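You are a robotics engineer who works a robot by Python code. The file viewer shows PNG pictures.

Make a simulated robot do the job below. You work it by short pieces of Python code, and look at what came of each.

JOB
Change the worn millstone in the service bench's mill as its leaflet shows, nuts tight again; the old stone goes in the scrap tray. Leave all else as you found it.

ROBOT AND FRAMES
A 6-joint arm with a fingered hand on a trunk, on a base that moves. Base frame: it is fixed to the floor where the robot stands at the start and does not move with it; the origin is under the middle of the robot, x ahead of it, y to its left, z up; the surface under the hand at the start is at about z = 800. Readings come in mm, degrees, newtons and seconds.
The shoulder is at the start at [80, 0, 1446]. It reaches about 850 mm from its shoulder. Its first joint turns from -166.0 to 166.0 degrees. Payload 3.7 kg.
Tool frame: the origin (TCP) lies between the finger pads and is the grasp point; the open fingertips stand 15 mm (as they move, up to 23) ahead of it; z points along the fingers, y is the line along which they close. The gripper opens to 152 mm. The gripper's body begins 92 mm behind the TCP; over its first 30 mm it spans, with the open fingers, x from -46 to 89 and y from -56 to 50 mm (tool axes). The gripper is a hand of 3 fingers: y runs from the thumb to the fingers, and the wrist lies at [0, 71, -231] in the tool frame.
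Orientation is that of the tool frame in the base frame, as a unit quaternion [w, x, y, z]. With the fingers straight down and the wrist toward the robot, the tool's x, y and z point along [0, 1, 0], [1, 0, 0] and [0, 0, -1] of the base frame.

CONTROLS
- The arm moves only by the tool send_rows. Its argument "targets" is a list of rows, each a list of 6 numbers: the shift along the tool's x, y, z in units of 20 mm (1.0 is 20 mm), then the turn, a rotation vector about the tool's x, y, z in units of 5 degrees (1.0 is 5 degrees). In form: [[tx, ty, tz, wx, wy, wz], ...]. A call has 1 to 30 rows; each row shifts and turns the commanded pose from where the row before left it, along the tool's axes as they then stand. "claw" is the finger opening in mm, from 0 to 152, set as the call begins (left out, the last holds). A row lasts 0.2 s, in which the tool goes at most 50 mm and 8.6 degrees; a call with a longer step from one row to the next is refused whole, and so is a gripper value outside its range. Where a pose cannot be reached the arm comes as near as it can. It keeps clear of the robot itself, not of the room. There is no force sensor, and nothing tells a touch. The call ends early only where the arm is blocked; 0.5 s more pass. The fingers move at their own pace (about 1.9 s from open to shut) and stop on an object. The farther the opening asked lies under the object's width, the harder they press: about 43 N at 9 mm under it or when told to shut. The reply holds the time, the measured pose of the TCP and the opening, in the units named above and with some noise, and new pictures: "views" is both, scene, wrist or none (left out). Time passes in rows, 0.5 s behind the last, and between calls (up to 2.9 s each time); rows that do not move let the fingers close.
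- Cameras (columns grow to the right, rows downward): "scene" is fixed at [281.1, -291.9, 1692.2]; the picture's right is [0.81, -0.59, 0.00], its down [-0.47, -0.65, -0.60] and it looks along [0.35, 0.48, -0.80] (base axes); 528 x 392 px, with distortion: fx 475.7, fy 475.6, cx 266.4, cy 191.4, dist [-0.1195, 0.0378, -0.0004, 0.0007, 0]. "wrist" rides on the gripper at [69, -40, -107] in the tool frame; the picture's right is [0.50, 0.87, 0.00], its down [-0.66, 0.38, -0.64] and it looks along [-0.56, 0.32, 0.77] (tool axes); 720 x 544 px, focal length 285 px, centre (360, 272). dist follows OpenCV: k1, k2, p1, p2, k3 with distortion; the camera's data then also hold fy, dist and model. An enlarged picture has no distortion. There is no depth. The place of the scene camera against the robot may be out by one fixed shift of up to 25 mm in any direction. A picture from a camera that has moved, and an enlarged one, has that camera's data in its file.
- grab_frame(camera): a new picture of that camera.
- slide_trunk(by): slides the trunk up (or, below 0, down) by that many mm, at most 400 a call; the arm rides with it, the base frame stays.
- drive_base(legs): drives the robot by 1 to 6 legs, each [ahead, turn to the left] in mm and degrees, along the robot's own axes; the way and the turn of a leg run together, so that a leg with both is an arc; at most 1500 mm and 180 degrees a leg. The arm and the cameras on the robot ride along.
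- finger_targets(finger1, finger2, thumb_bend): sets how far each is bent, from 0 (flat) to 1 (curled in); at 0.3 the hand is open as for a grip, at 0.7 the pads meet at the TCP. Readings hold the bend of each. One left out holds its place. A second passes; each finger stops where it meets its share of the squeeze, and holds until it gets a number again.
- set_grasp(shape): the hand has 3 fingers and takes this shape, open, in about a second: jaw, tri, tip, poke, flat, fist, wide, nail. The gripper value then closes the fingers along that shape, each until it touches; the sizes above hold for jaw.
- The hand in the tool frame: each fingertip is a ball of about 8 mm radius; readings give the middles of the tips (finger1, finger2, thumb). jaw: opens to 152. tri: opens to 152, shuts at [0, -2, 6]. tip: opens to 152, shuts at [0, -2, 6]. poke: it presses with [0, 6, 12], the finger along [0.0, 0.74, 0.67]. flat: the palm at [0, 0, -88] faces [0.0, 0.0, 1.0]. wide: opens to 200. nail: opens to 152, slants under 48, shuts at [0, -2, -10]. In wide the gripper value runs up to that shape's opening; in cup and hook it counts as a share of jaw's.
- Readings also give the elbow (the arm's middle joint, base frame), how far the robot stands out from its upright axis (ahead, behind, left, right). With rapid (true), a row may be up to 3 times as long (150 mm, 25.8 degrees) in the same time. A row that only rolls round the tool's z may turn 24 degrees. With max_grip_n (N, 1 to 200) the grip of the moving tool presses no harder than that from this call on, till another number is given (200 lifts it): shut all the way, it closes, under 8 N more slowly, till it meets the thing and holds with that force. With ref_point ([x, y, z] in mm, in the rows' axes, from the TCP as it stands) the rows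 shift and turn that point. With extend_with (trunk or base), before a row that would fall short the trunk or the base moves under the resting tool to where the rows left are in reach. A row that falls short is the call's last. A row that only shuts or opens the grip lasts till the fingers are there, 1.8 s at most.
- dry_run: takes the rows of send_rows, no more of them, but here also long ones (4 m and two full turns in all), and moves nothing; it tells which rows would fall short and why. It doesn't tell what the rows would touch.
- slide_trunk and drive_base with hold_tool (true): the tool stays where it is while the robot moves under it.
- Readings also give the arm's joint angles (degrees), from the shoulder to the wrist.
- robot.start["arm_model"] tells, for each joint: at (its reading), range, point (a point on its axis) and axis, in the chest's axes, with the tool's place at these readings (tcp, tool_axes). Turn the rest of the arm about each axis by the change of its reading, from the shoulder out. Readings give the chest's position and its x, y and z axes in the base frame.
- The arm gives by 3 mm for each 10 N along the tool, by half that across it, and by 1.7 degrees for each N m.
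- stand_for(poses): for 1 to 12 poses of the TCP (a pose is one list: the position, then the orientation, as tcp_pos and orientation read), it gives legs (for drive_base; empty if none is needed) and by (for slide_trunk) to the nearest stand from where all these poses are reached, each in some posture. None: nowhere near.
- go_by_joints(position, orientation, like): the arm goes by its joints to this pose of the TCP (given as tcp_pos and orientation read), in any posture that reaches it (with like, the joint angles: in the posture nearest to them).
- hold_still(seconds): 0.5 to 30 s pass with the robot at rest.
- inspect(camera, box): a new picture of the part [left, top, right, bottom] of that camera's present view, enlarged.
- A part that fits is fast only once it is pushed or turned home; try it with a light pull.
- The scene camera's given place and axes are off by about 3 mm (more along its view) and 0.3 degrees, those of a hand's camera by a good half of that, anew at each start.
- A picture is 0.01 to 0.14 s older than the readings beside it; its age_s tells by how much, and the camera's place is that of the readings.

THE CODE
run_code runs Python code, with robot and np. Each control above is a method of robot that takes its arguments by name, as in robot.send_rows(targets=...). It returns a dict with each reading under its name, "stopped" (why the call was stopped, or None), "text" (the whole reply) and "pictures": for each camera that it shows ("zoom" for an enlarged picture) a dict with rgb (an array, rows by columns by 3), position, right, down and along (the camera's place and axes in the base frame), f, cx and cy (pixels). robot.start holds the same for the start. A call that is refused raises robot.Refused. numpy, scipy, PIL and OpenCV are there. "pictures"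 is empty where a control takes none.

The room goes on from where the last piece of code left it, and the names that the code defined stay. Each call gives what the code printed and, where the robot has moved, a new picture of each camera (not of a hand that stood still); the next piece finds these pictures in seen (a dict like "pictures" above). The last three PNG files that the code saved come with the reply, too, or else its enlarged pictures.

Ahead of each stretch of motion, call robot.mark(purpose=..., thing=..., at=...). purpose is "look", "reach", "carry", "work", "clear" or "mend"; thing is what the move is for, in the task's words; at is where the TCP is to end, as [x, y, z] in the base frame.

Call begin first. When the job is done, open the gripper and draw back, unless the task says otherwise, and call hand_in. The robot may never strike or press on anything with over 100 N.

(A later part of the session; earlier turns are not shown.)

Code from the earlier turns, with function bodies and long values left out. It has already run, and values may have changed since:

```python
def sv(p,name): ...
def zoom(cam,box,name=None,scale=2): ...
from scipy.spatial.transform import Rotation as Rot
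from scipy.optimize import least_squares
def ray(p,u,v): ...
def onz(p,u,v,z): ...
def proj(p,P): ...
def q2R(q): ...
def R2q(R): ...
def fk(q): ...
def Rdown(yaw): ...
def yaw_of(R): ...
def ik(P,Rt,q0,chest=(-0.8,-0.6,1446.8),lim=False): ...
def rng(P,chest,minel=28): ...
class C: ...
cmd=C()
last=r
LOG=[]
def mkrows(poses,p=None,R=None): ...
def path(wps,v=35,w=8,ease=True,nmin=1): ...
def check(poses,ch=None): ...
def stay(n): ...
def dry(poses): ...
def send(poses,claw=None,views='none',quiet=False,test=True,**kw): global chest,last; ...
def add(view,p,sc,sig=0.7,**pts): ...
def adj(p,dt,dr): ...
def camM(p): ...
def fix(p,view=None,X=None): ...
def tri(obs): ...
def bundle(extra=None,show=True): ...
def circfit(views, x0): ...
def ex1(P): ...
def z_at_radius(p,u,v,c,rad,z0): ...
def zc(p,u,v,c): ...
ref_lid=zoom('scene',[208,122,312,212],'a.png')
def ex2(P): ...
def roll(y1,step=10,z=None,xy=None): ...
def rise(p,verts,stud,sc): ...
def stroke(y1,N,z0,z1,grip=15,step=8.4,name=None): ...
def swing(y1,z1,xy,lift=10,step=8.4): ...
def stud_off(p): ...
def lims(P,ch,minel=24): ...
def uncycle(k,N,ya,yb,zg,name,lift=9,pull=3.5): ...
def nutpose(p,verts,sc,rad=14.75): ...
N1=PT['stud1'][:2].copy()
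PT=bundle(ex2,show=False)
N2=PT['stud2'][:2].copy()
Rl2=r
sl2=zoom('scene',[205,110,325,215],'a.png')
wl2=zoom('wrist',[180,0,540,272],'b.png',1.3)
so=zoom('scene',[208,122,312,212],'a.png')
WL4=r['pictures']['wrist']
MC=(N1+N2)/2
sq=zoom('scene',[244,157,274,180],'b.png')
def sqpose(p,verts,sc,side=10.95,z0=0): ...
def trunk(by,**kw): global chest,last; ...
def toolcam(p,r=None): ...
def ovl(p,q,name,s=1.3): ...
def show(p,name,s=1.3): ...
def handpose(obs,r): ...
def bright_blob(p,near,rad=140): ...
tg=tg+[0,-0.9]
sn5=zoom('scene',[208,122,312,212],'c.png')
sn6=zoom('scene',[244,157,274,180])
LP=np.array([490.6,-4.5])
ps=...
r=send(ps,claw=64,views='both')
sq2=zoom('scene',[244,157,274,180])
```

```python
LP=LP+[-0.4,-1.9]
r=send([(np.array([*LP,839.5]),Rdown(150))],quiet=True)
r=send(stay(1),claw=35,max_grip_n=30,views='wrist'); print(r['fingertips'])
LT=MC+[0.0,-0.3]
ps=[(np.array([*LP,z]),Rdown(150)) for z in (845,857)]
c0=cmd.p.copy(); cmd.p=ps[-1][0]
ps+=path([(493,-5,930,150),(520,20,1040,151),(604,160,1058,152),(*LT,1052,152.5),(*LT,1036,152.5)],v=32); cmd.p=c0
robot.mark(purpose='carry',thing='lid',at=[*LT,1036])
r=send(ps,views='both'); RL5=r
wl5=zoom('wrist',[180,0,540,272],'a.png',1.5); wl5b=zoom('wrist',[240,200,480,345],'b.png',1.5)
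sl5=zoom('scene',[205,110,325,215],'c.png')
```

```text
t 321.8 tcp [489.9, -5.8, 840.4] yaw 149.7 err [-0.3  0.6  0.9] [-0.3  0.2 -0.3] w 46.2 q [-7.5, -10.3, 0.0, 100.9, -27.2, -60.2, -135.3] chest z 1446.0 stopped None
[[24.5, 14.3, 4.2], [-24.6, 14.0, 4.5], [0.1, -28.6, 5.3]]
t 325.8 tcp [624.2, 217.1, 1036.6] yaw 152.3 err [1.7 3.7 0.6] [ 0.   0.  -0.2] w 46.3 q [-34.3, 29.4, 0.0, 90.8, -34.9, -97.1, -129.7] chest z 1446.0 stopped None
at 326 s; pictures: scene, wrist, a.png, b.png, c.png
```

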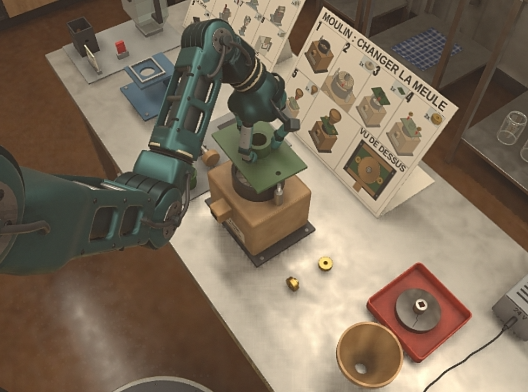

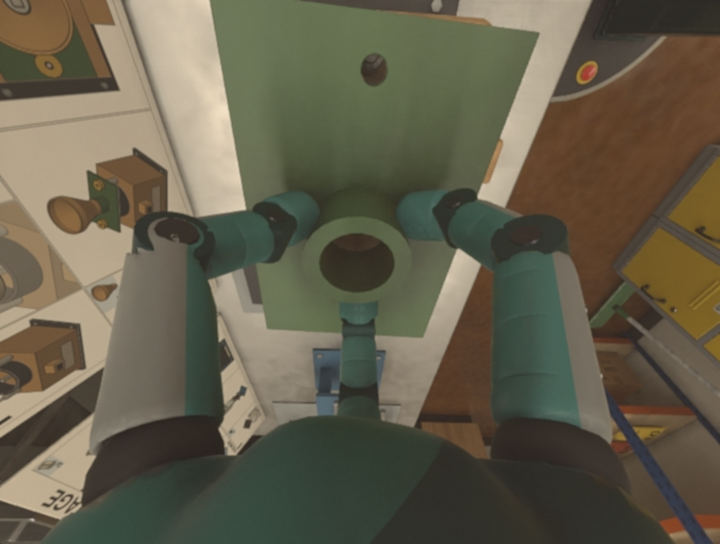

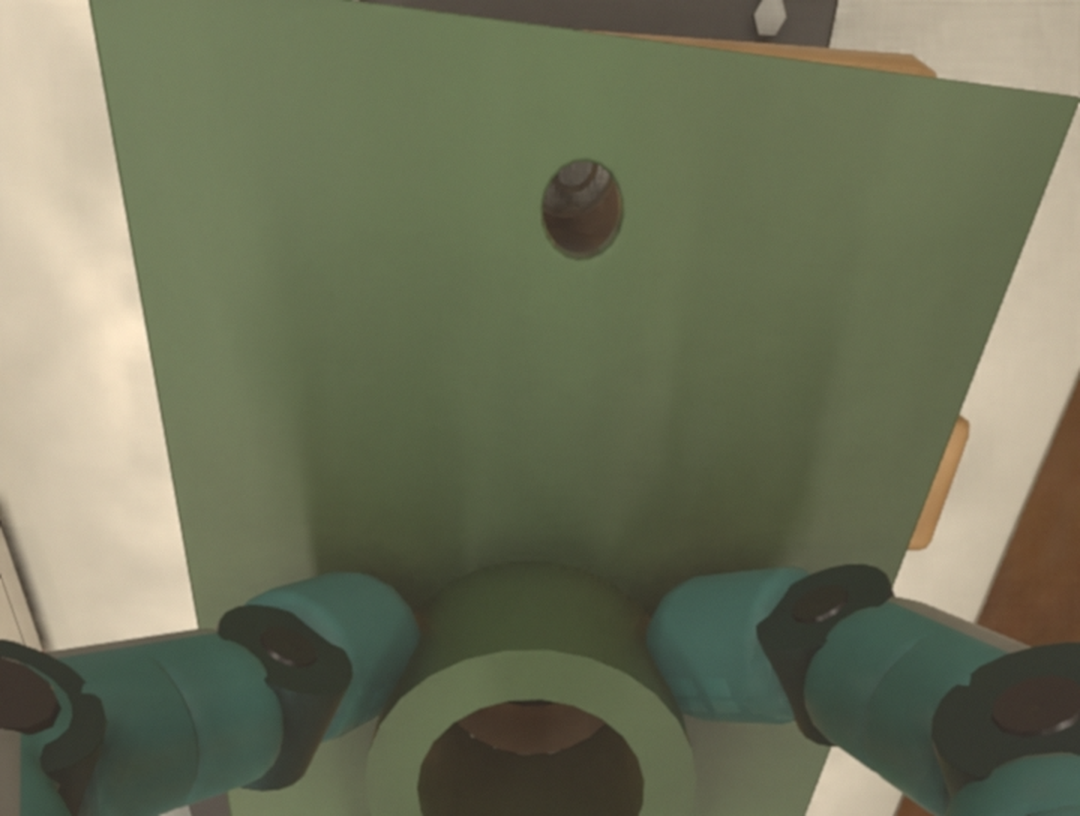

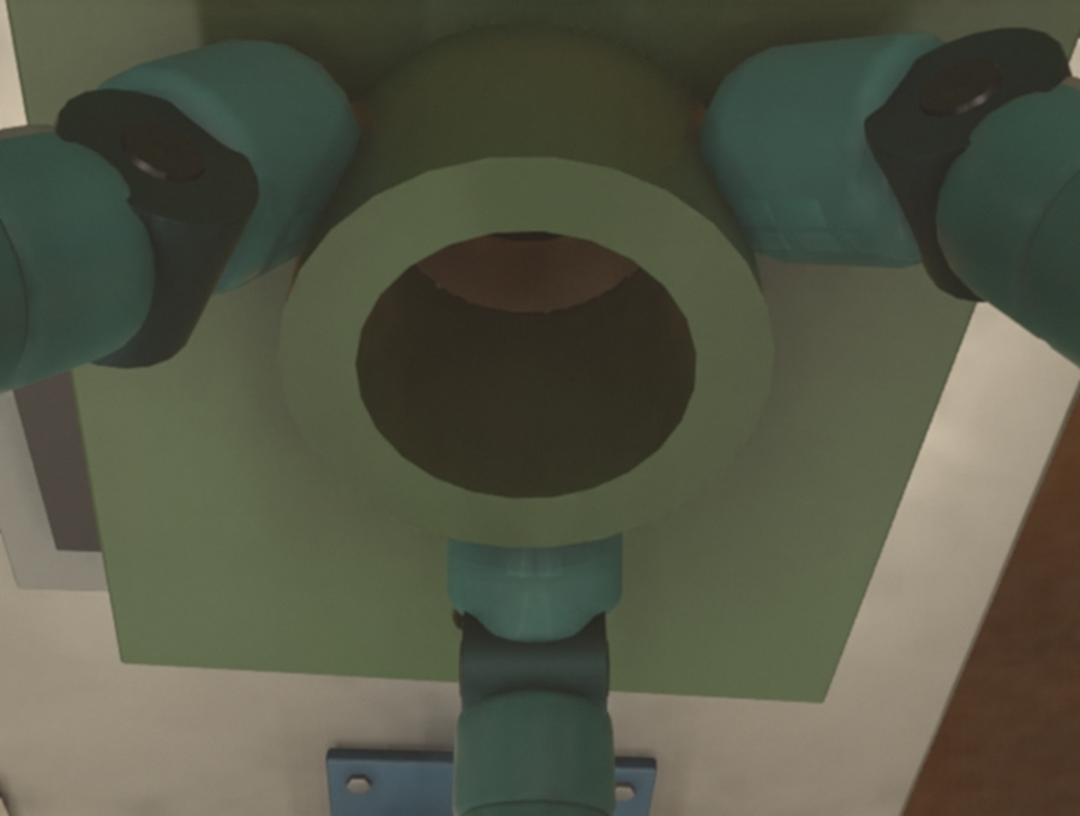

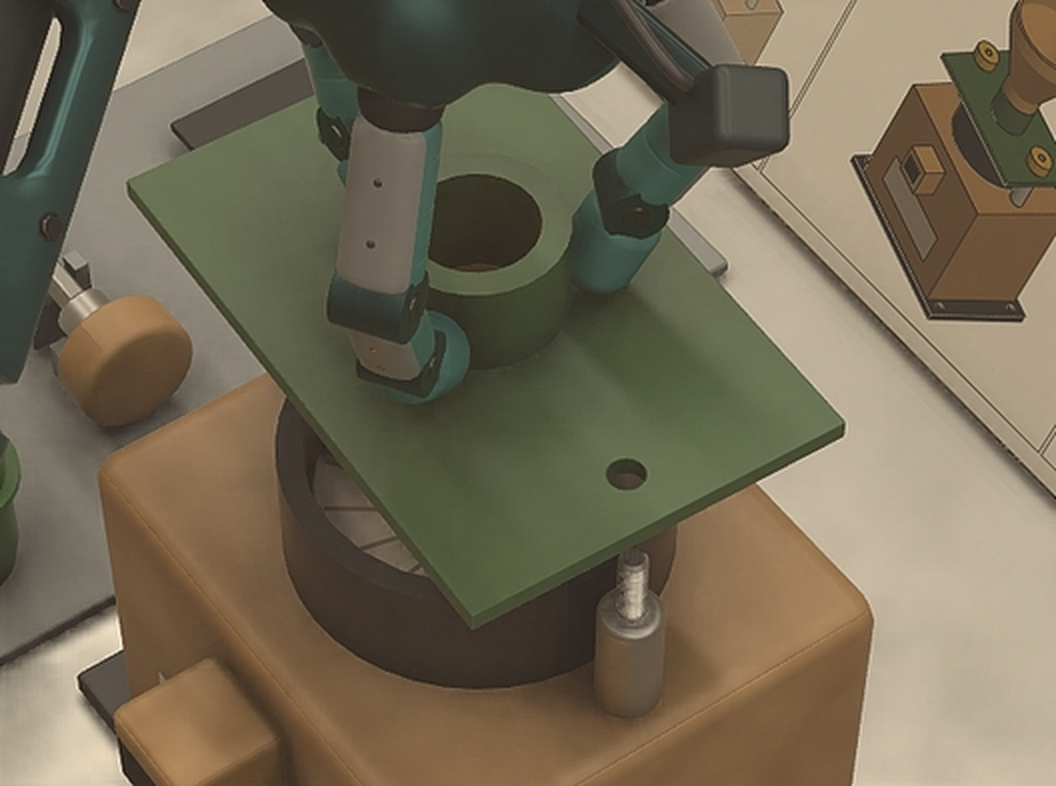

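```python
LM=dict(A=(54.3,-83.6,0),B=(-54.3,-83.6,0),C=(-54.3,83.6,0),D=(54.3,83.6,0),h1=(0,-68.2,0),h2=(0,68.2,0),col=(0,0,28))
def lidfit(sobs,wobs,wknown,r,z0):
    T0=np.array(r['tcp_pos']); R0=q2R(r['orientation'])
    def f(x):
        Rl=Rot.from_rotvec(np.radians(x[3:6])).as_matrix(); Rr=Rot.from_rotvec(np.radians(x[9:12])).as_matrix()@R0; T=T0+x[6:9]
        res=[x[6:9]/[1.2,1.2,0.8],x[9:12]/0.12,x[3:5]/1.5]
        for p,u,v,k in sobs: res.append((proj(fix(p),x[:3]+Rl@np.array(LM[k]))[0]-[u,v])/0.8)
        for p,u,v,k in wobs: res.append((proj(toolcam(p),Rr.T@(x[:3]+Rl@np.array(LM[k])-T))[0]-[u,v])/1.3)
        for p,u,v,P in wknown: res.append((proj(toolcam(p),Rr.T@(P-T))[0]-[u,v])/1.3)
        return np.concatenate(res)
    s=least_squares(f,np.r_[MC,z0,np.zeros(9)]); x=s.x; Rl=Rot.from_rotvec(np.radians(x[3:6])).as_matrix()
    print('cost %.1f'%s.cost,'lid',x[:3].round(2),'rot',x[3:6].round(2),'hand',x[6:].round(2))
    print('hole1-stud1',((x[:3]+Rl@np.array(LM['h1']))[:2]-N1).round(2),'hole2-stud2',((x[:3]+Rl@np.array(LM['h2']))[:2]-N2).round(2)); return x
print('mill axis angle',np.degrees(np.arctan2(*(N2-N1)[::-1]))-90)
x=lidfit([(sl5,127/2,181/2,'C'),(sl5,474/2,617/2,'B'),(sl5,845/2,426/2,'A'),(sl5,627/2,473/2,'h1')],
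  [(wl5,583/1.5,209/1.5,'h1'),(wl5,1079/1.5,98/1.5,'B'),(wl5b,122/1.5,661/1.5,'D'),(wl5b,824/1.5,702/1.5,'C')],
  [(wl5,577/1.5,175/1.5,PT['stud1']),(wl5,769/1.5,17/1.5,PT['boltB'])],RL5,1016)
print('reference, just after lifting off:')
x0=lidfit([(sl2,119/2,202/2,'C'),(sl2,487/2,628/2,'B'),(sl2,851/2,424/2,'A'),(sl2,634/2,480/2,'h1')],
  [(wl2,475/1.3,179/1.3,'h1'),(wl2,904/1.3,41/1.3,'B'),(wl2,44/1.3,17/1.3,'A')],
  [(wl2,645/1.3,19/1.3,PT['boltB'])],Rl2,1018)
```

```text
mill axis angle -0.6072183543383147
cost 19.1 lid [ 624.84  215.79 1018.53] rot [ 0.44 -0.1  -3.11] hand [-0.65 -1.26 -0.    0.16 -0.05  0.01]
hole1-stud1 [-0.66  2.27] hole2-stud2 [5.3  1.95]
reference, just after lifting off:
cost 5.0 lid [ 622.11  213.3  1018.72] rot [-0.03 -0.23 -1.08] hand [-0.07  1.89 -0.42  0.17 -0.01 -0.01]
hole1-stud1 [-0.97 -0.31] hole2-stud2 [ 0.16 -0.46]
at 326 s; pictures: none, as the robot has not moved
```

```python
LT=LT+[-2.3,-2.1]; LY=155.0
robot.mark(purpose='carry',thing='lid',at=[*LT,1014.5])
r=send([(np.array([*(LT+np.array([2.3,2.1])*k),z]),Rdown(LY-2.5*k)) for k,z in ((.6,1032),(.2,1026),(0,1020),(0,1016.5),(0,1014.5))],views='both'); RL6=r
wl6=zoom('wrist',[190,0,550,272],'a.png',1.5); wl6b=zoom('wrist',[240,200,480,345],'b.png',1.5)
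sl6=zoom('scene',[205,110,325,215],'c.png')
```

```text
t 328.1 tcp [620.9, 211.5, 1015.0] yaw 154.7 err [0.7 0.2 0.5] [-0.1  0.1 -0.3] w 46.3 q [-33.9, 27.0, 0.0, 90.0, -33.6, -93.1, -130.0] chest z 1446.0 stopped None
at 328 s; pictures: scene, wrist, a.png, b.png, c.png
```

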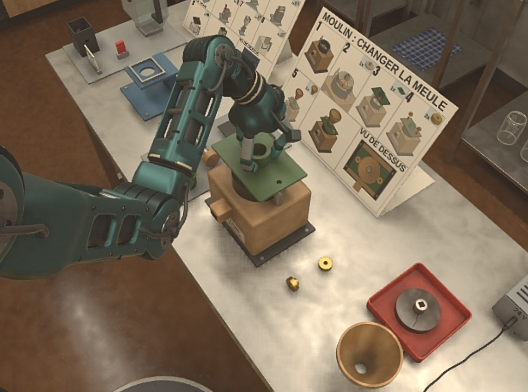

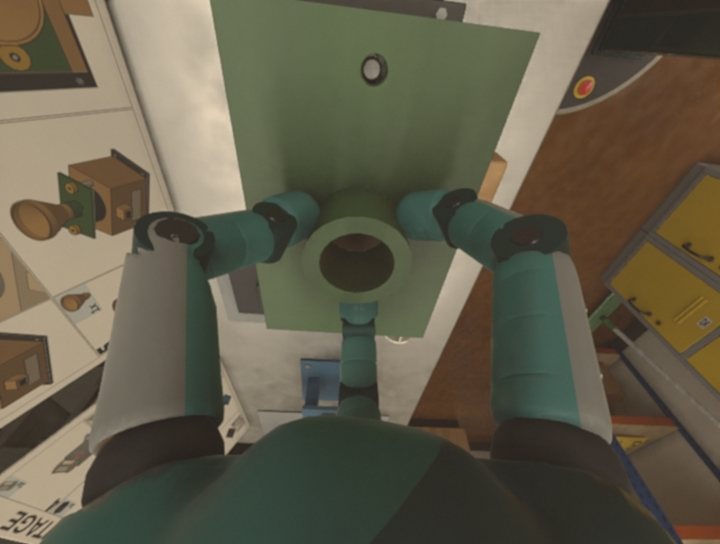

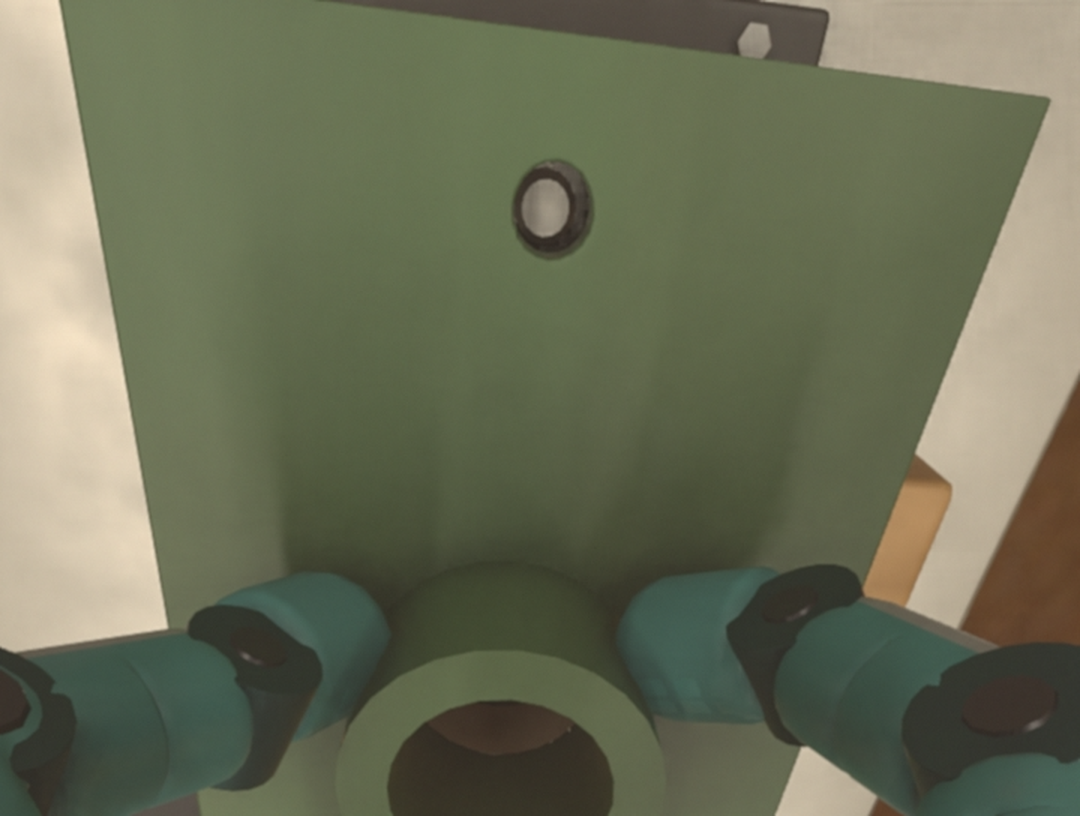

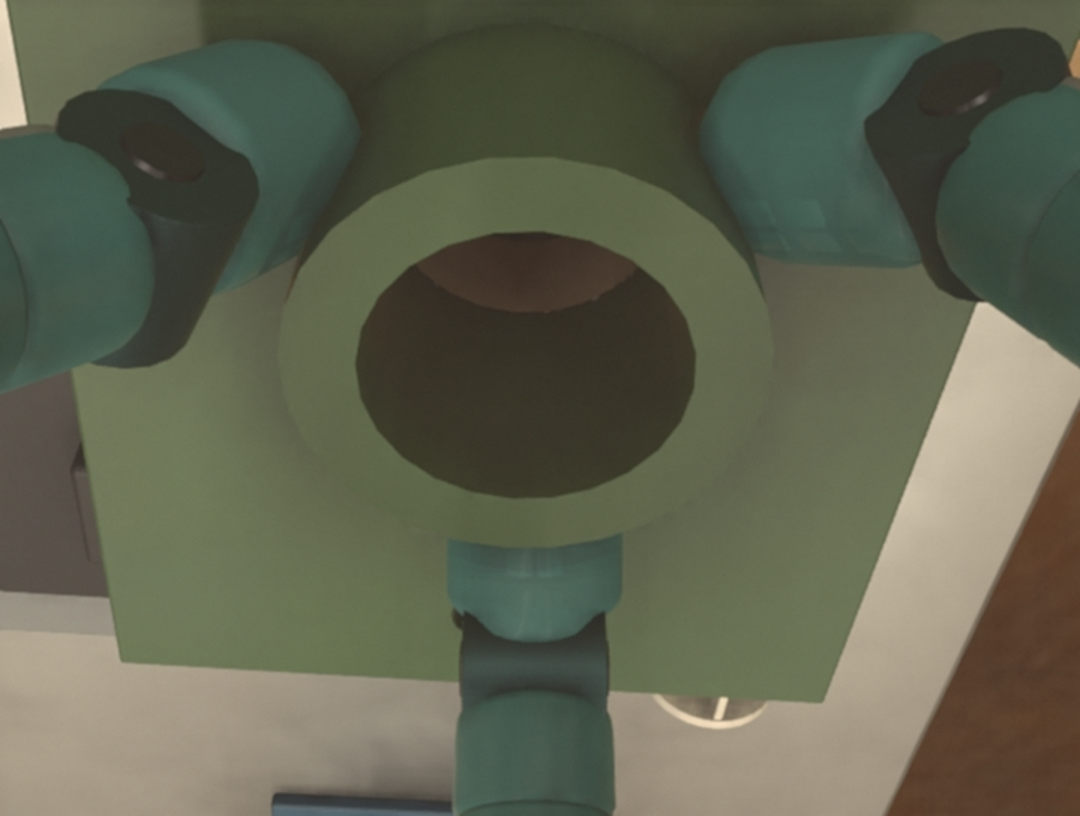

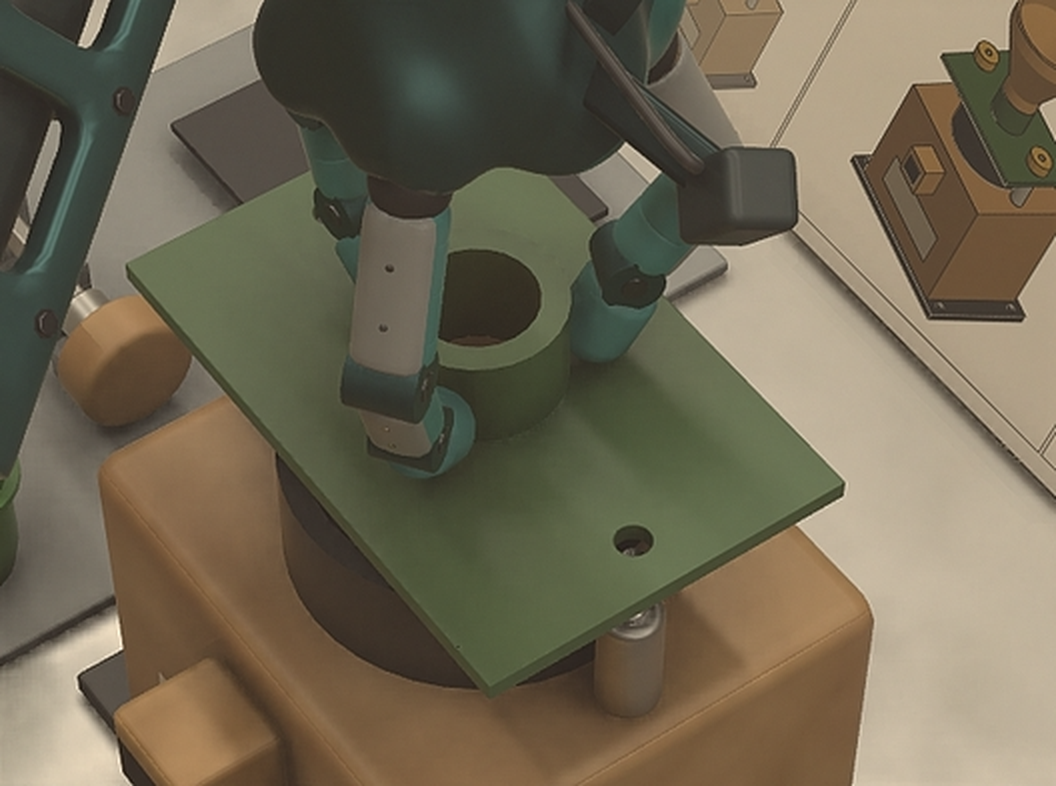

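```python
x=lidfit([(sl6,126/2,265/2,'C'),(sl6,493/2,686/2,'B'),(sl6,845/2,485/2,'A'),(sl6,633/2,540/2,'h1')],
  [(wl6,553/1.5,209/1.5,'h1'),(wl6,1049/1.5,98/1.5,'B'),(wl6b,121/1.5,661/1.5,'D'),(wl6b,824/1.5,702/1.5,'C')],
  [(wl6,545/1.5,208/1.5,PT['stud1']),(wl6,755/1.5,40/1.5,PT['boltB'])],RL6,996)
```

```text
cost 11.2 lid [622.01 212.98 995.51] rot [ 0.36  0.01 -0.66] hand [-0.36  1.64 -1.48  0.18 -0.05  0.02]
hole1-stud1 [-0.56 -0.64] hole2-stud2 [-0.44 -0.77]
at 328 s; pictures: none, as the robot has not moved
```

```python
LT=LT+[0.3,0.4]
robot.mark(purpose='carry',thing='lid',at=[*LT,990])
r=send([(np.array([*LT,z]),Rdown(LY)) for z in (1013,1011,1009,1007,1005,1003)])
e=LOG[-1][3]
if e[2]<2.2:
    r=send([(np.array([*LT,z]),Rdown(LY)) for z in (1000,997,994,991.5,989.5,988)],views='both')
sl7=zoom('scene',[208,122,312,212],'a.png'); ovl(ref_lid,sl7,'b.png',2)
```

```text
t 329.8 tcp [621.7, 212.6, 1002.9] yaw 154.7 err [ 1.2  0.9 -0.1] [-0.1  0.1 -0.3] w 46.3 q [-33.8, 26.4, 0.0, 88.4, -33.5, -91.4, -128.9] chest z 1446.0 stopped None
t 331.5 tcp [622.1, 213.7, 988.8] yaw 154.7 err [1.6 2.  0.8] [-0.1  0.1 -0.3] w 46.3 q [-34.0, 25.8, 0.0, 86.5, -33.6, -89.2, -127.3] chest z 1446.1 stopped None
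at 331 s; pictures: scene, wrist, a.png, b.png
```

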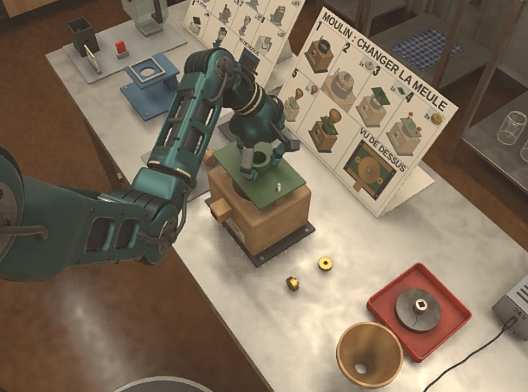

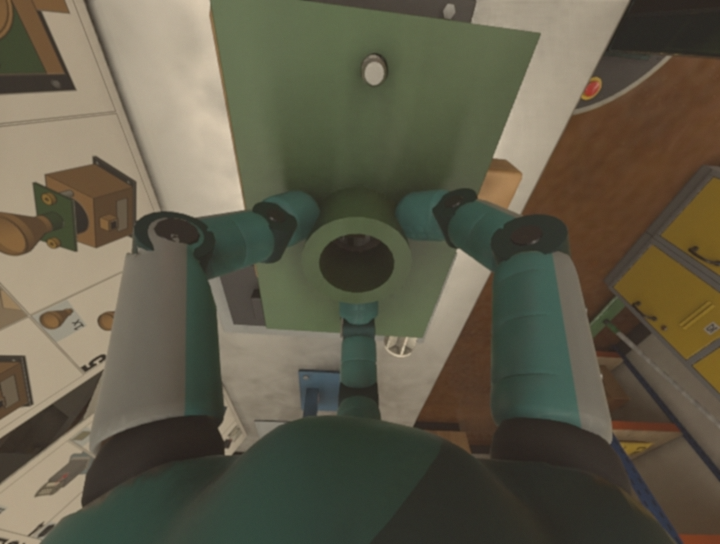

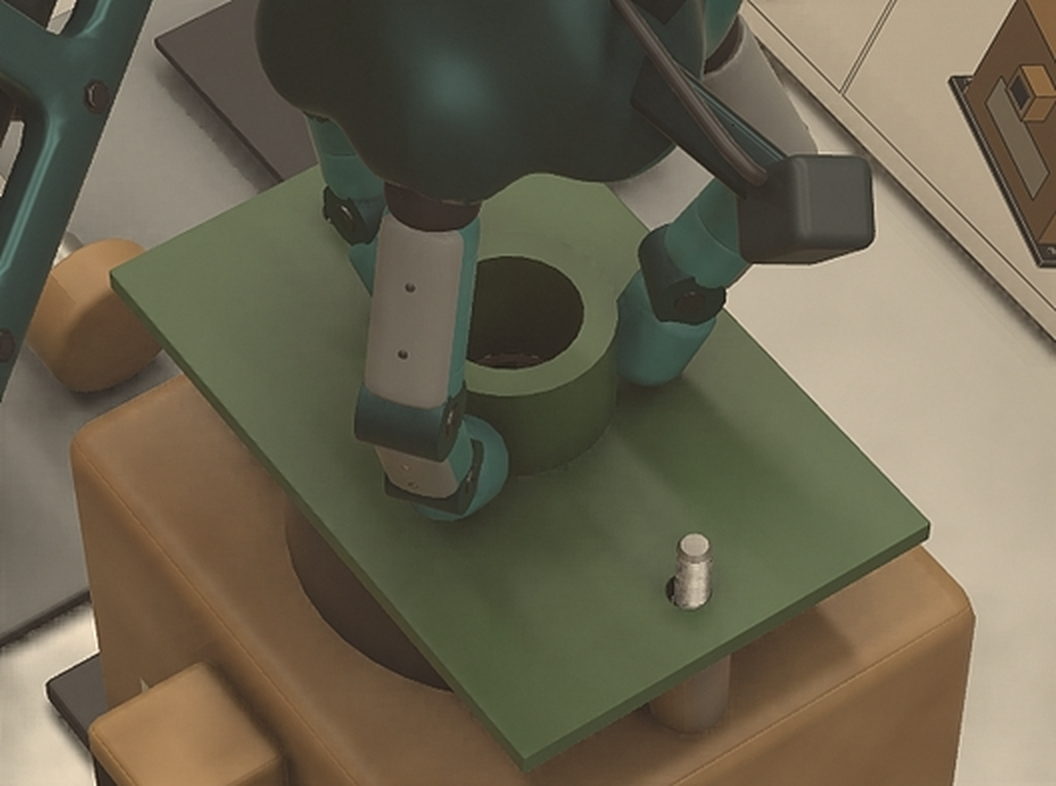

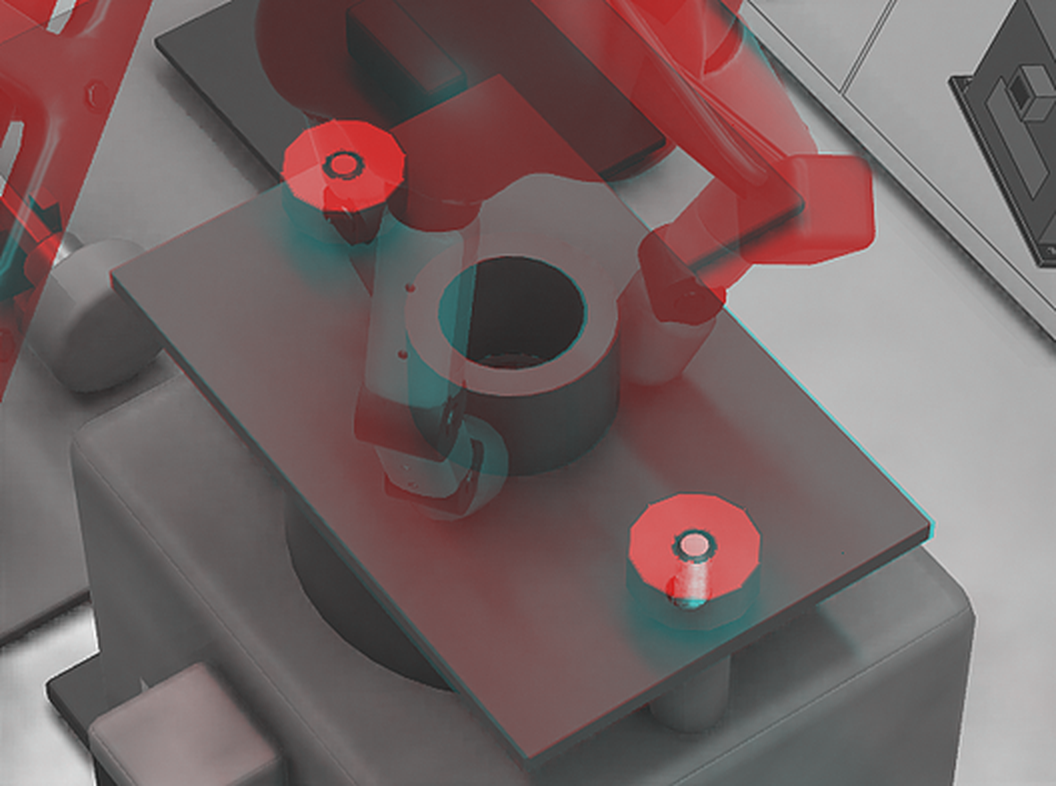

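```python
robot.mark(purpose='clear',thing='lid',at=[*LT,1025])
r=send(stay(1),claw=62)
sn=zoom('scene',[277,270,309,296],'a.png')
```

```text
t 332.7 tcp [620.6, 211.8, 988.5] yaw 154.7 err [0.1 0.1 0.5] [-0.1  0.1 -0.3] w 61.8 q [-33.9, 25.7, 0.0, 86.4, -33.6, -89.1, -127.3] chest z 1445.4 stopped None
at 333 s; pictures: scene, wrist, a.png
```

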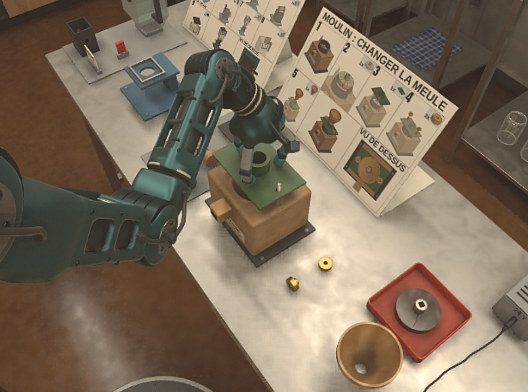

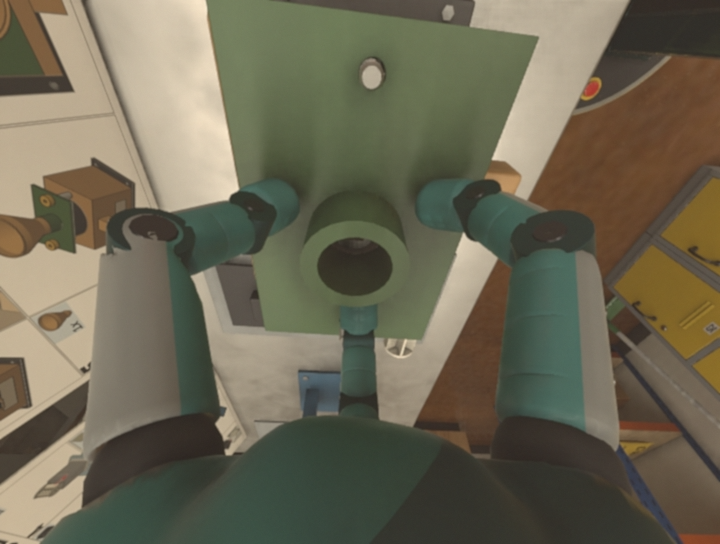

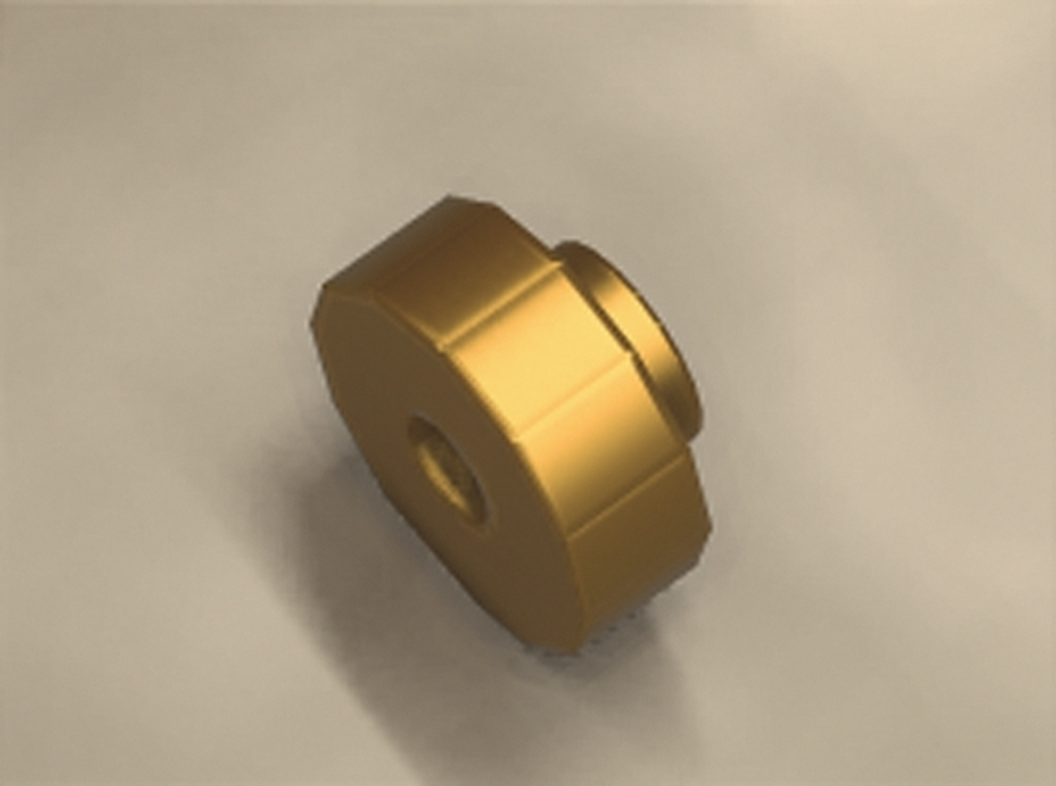

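```python
F=fix(sn); fc=onz(F,449/2,472/2,814.3)
e1=onz(F,560/2,262/2,828.5)-onz(F,441/2,348/2,828.5); e2=onz(F,629/2,352/2,828.5)-onz(F,515/2,441/2,828.5)
ax=(e1+e2)/2; az=np.degrees(np.arctan2(ax[1],ax[0])); print(fc,ax,az,onz(F,478/2,394/2,828.5))
u_=np.array([np.cos(np.radians(az)),np.sin(np.radians(az))]); YP=120+az
H0=fc[:2]+u_*(33-8-6)
ps=[(np.array([*LT,z]),Rdown(LY)) for z in (997,1012)]
c0=cmd.p.copy(); cmd.p=ps[-1][0]
ps+=path([(617,185,1030,152),(604,85,1020,140),(592,38,950,YP+5),(*H0,875,YP),(*H0,848,YP)],v=36); cmd.p=c0
print([(o[2][2],o[2][4]) for o in check(ps)])
robot.mark(purpose='clear',thing='lid',at=[*LT,1012])
r=send(ps[:2]+[ps[2]],quiet=True)
robot.mark(purpose='mend',thing='tipped nut',at=[*H0,831])
r=send(ps[3:],claw=50,views='both')
wt=zoom('wrist',[280,150,460,300],'a.png',1.5); sl8=zoom('scene',[208,122,312,212],'b.png')
```

```text
[569.217  31.065 814.3  ] [10.283  0.443  0.   ] 2.4695862496396046 [569.587  29.414 828.5  ]
[(np.float64(88.0), np.float64(-90.0)), (np.float64(90.0), np.float64(-92.0)), (np.float64(93.0), np.float64(-95.0)), (np.float64(98.0), np.float64(-98.0)), (np.float64(102.0), np.float64(-99.0)), (np.float64(104.0), np.float64(-99.0)), (np.float64(105.0), np.float64(-99.0)), (np.float64(103.0), np.float64(-97.0)), (np.float64(99.0), np.float64(-93.0)), (np.float64(94.0), np.float64(-89.0)), (np.float64(87.0), np.float64(-85.0)), (np.float64(80.0), np.float64(-80.0)), (np.float64(76.0), np.float64(-77.0))]
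t 336.7 tcp [588.6, 33.1, 846.9] yaw 122.2 err [ 0.4  1.2 -1.1] [-0.1  0.3 -0.3] w 50.4 q [-14.7, 12.6, 0.0, 75.9, -38.8, -77.9, -102.9] chest z 1445.4 stopped None
at 337 s; pictures: scene, wrist, a.png, b.png
```

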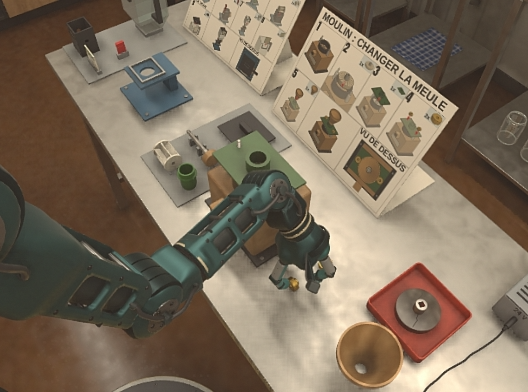

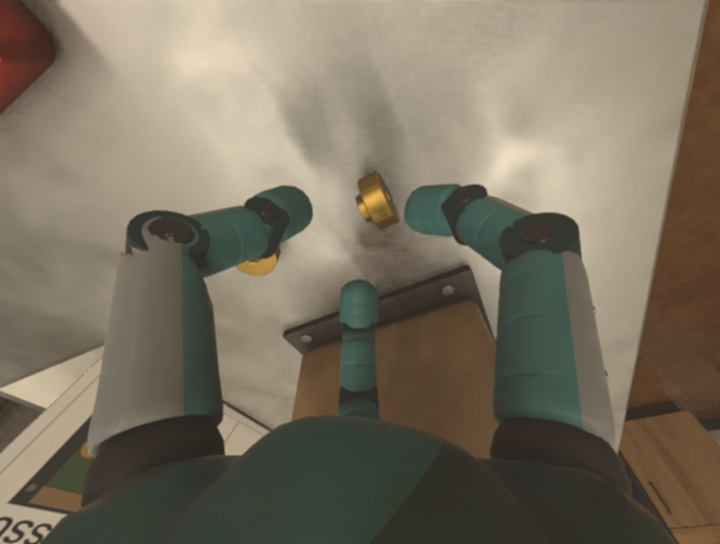

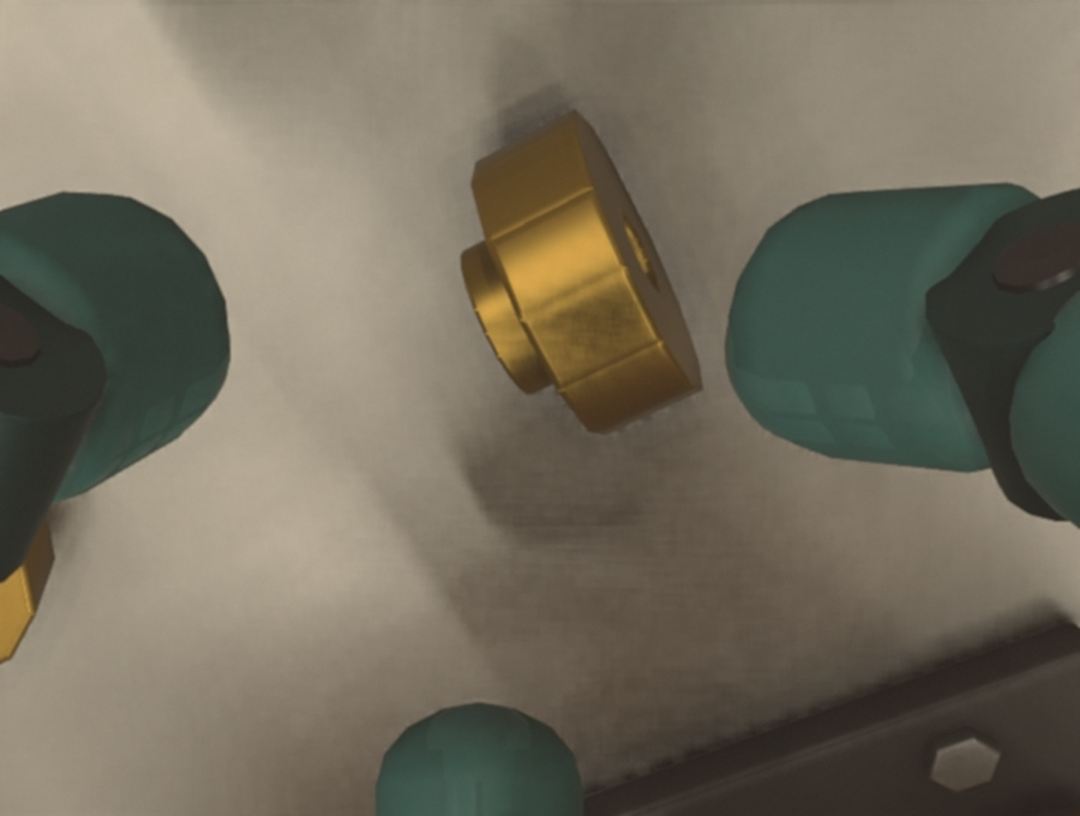

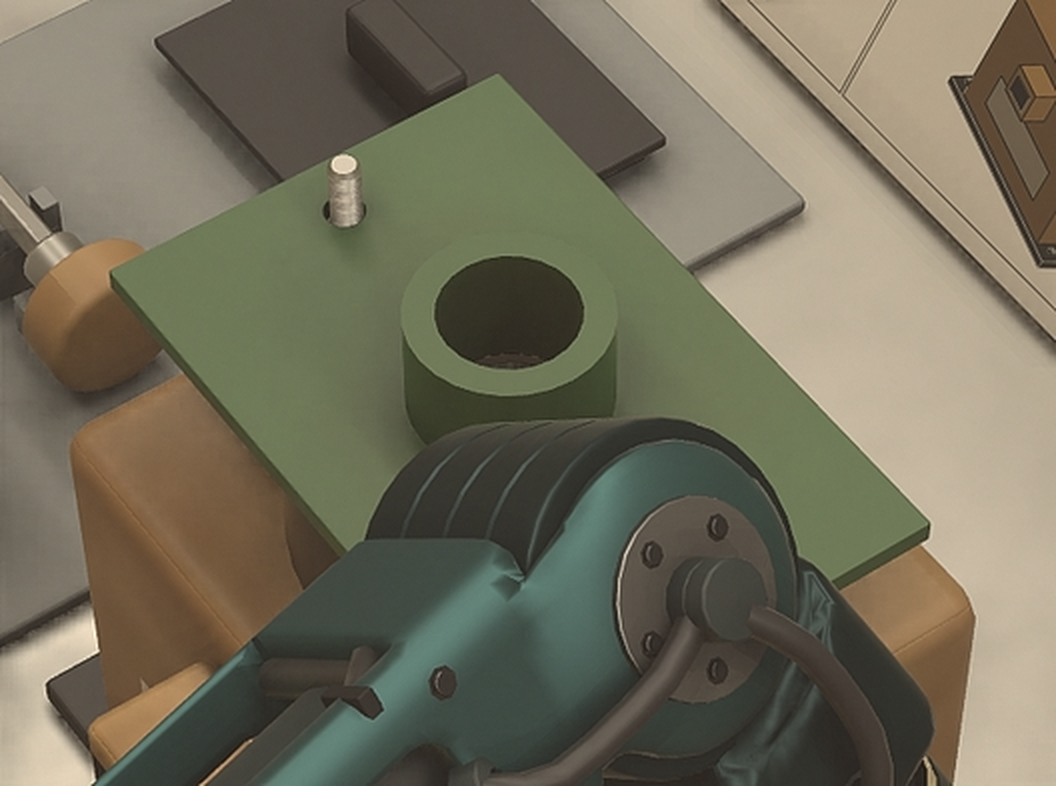

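```python
print(onz(fix(wt),640/1.5,250/1.5,814.3), np.array(last['tcp_pos'])+q2R(last['orientation'])@np.array(last['fingertips'][0]))
H0=H0+[0,-1.8]
ps=[(np.array([*H0,z]),Rdown(YP)) for z in (840,833,830.5)]+[(np.array([*(H0+u_*s),830.5]),Rdown(YP)) for s in (3,6,9,12,15,18,20)]
robot.mark(purpose='mend',thing='tipped nut',at=[*(H0+u_*20),830.5])
r=send(ps,views='both')
wt2=zoom('wrist',[280,150,460,300],'a.png',1.5)
```

```text
[570.746  29.412 814.3  ] [555.522  30.978 841.294]
t 338.9 tcp [608.9, 31.9, 831.2] yaw 122.3 err [0.7 1.  0.7] [-0.2  0.2 -0.2] w 50.4 q [-13.6, 16.6, 0.0, 66.3, -39.7, -72.8, -100.1] chest z 1445.4 stopped None
at 339 s; pictures: scene, wrist, a.png
```

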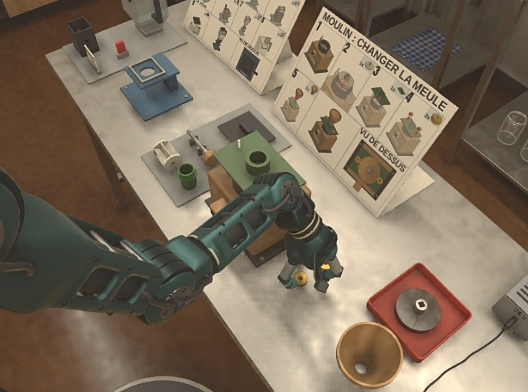

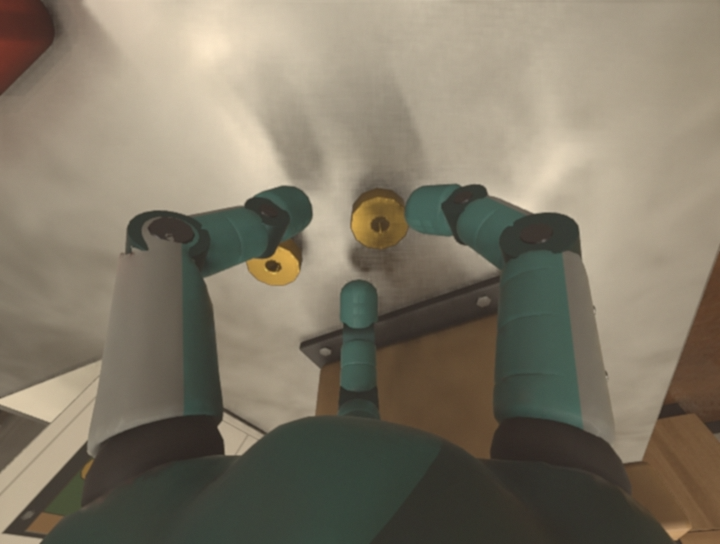

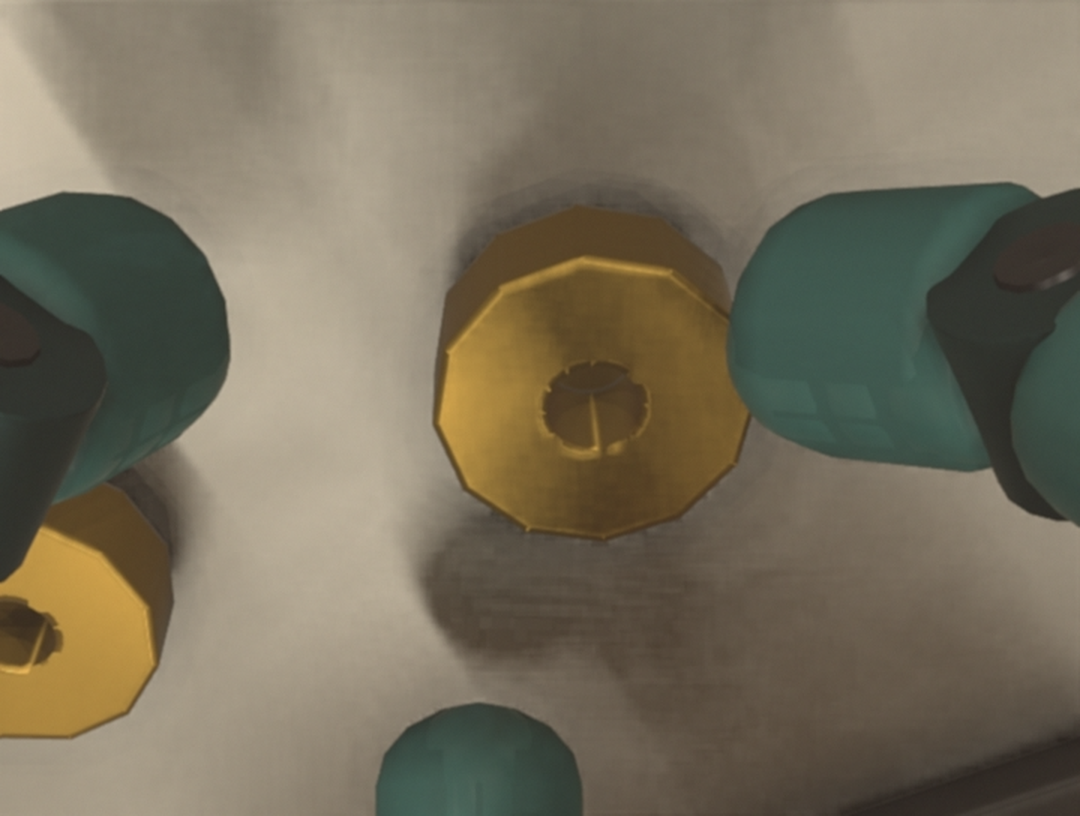

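```python
V=[(585,255),(674,270),(738,463),(682,517),(605,540),(526,531),(464,490),(433,423),(446,352),(502,286)]
c,tl,e=nutpose(wt2,V,1.5); T=np.array(last['tcp_pos']); Rt=q2R(last['orientation']); print(c,tl,e,T+Rt@c)
pc=onz(fix(wt2),596/1.5,407/1.5,815.3); print(pc)
sz=zoom('scene',[285,262,325,292],'b.png')
G=cmd.p[:2]+((Rt@c)[:2]+(pc-T)[:2])/2; print(G)
robot.mark(purpose='reach',thing='far nut',at=[*G,816.5])
r=send(path([(*G,823,YP),(*G,816.5,YP)],v=5),views='wrist')
wt3=zoom('wrist',[280,170,440,320],'a.png',1.2)
```

```text
[10.44  5.27 16.5 ] [-37.7 -46.7] 0.82 [597.205  30.732 814.742]
[596.351  30.119 815.3  ]
[596.058  29.471]
t 340.5 tcp [595.3, 31.0, 818.6] yaw 122.4 err [-0.8  1.5  2.1] [-0.2  0.2 -0.1] w 50.4 q [-14.1, 15.0, 0.0, 65.4, -40.2, -71.2, -98.1] chest z 1445.4 stopped None
at 341 s; pictures: scene, wrist, b.png, a.png
```

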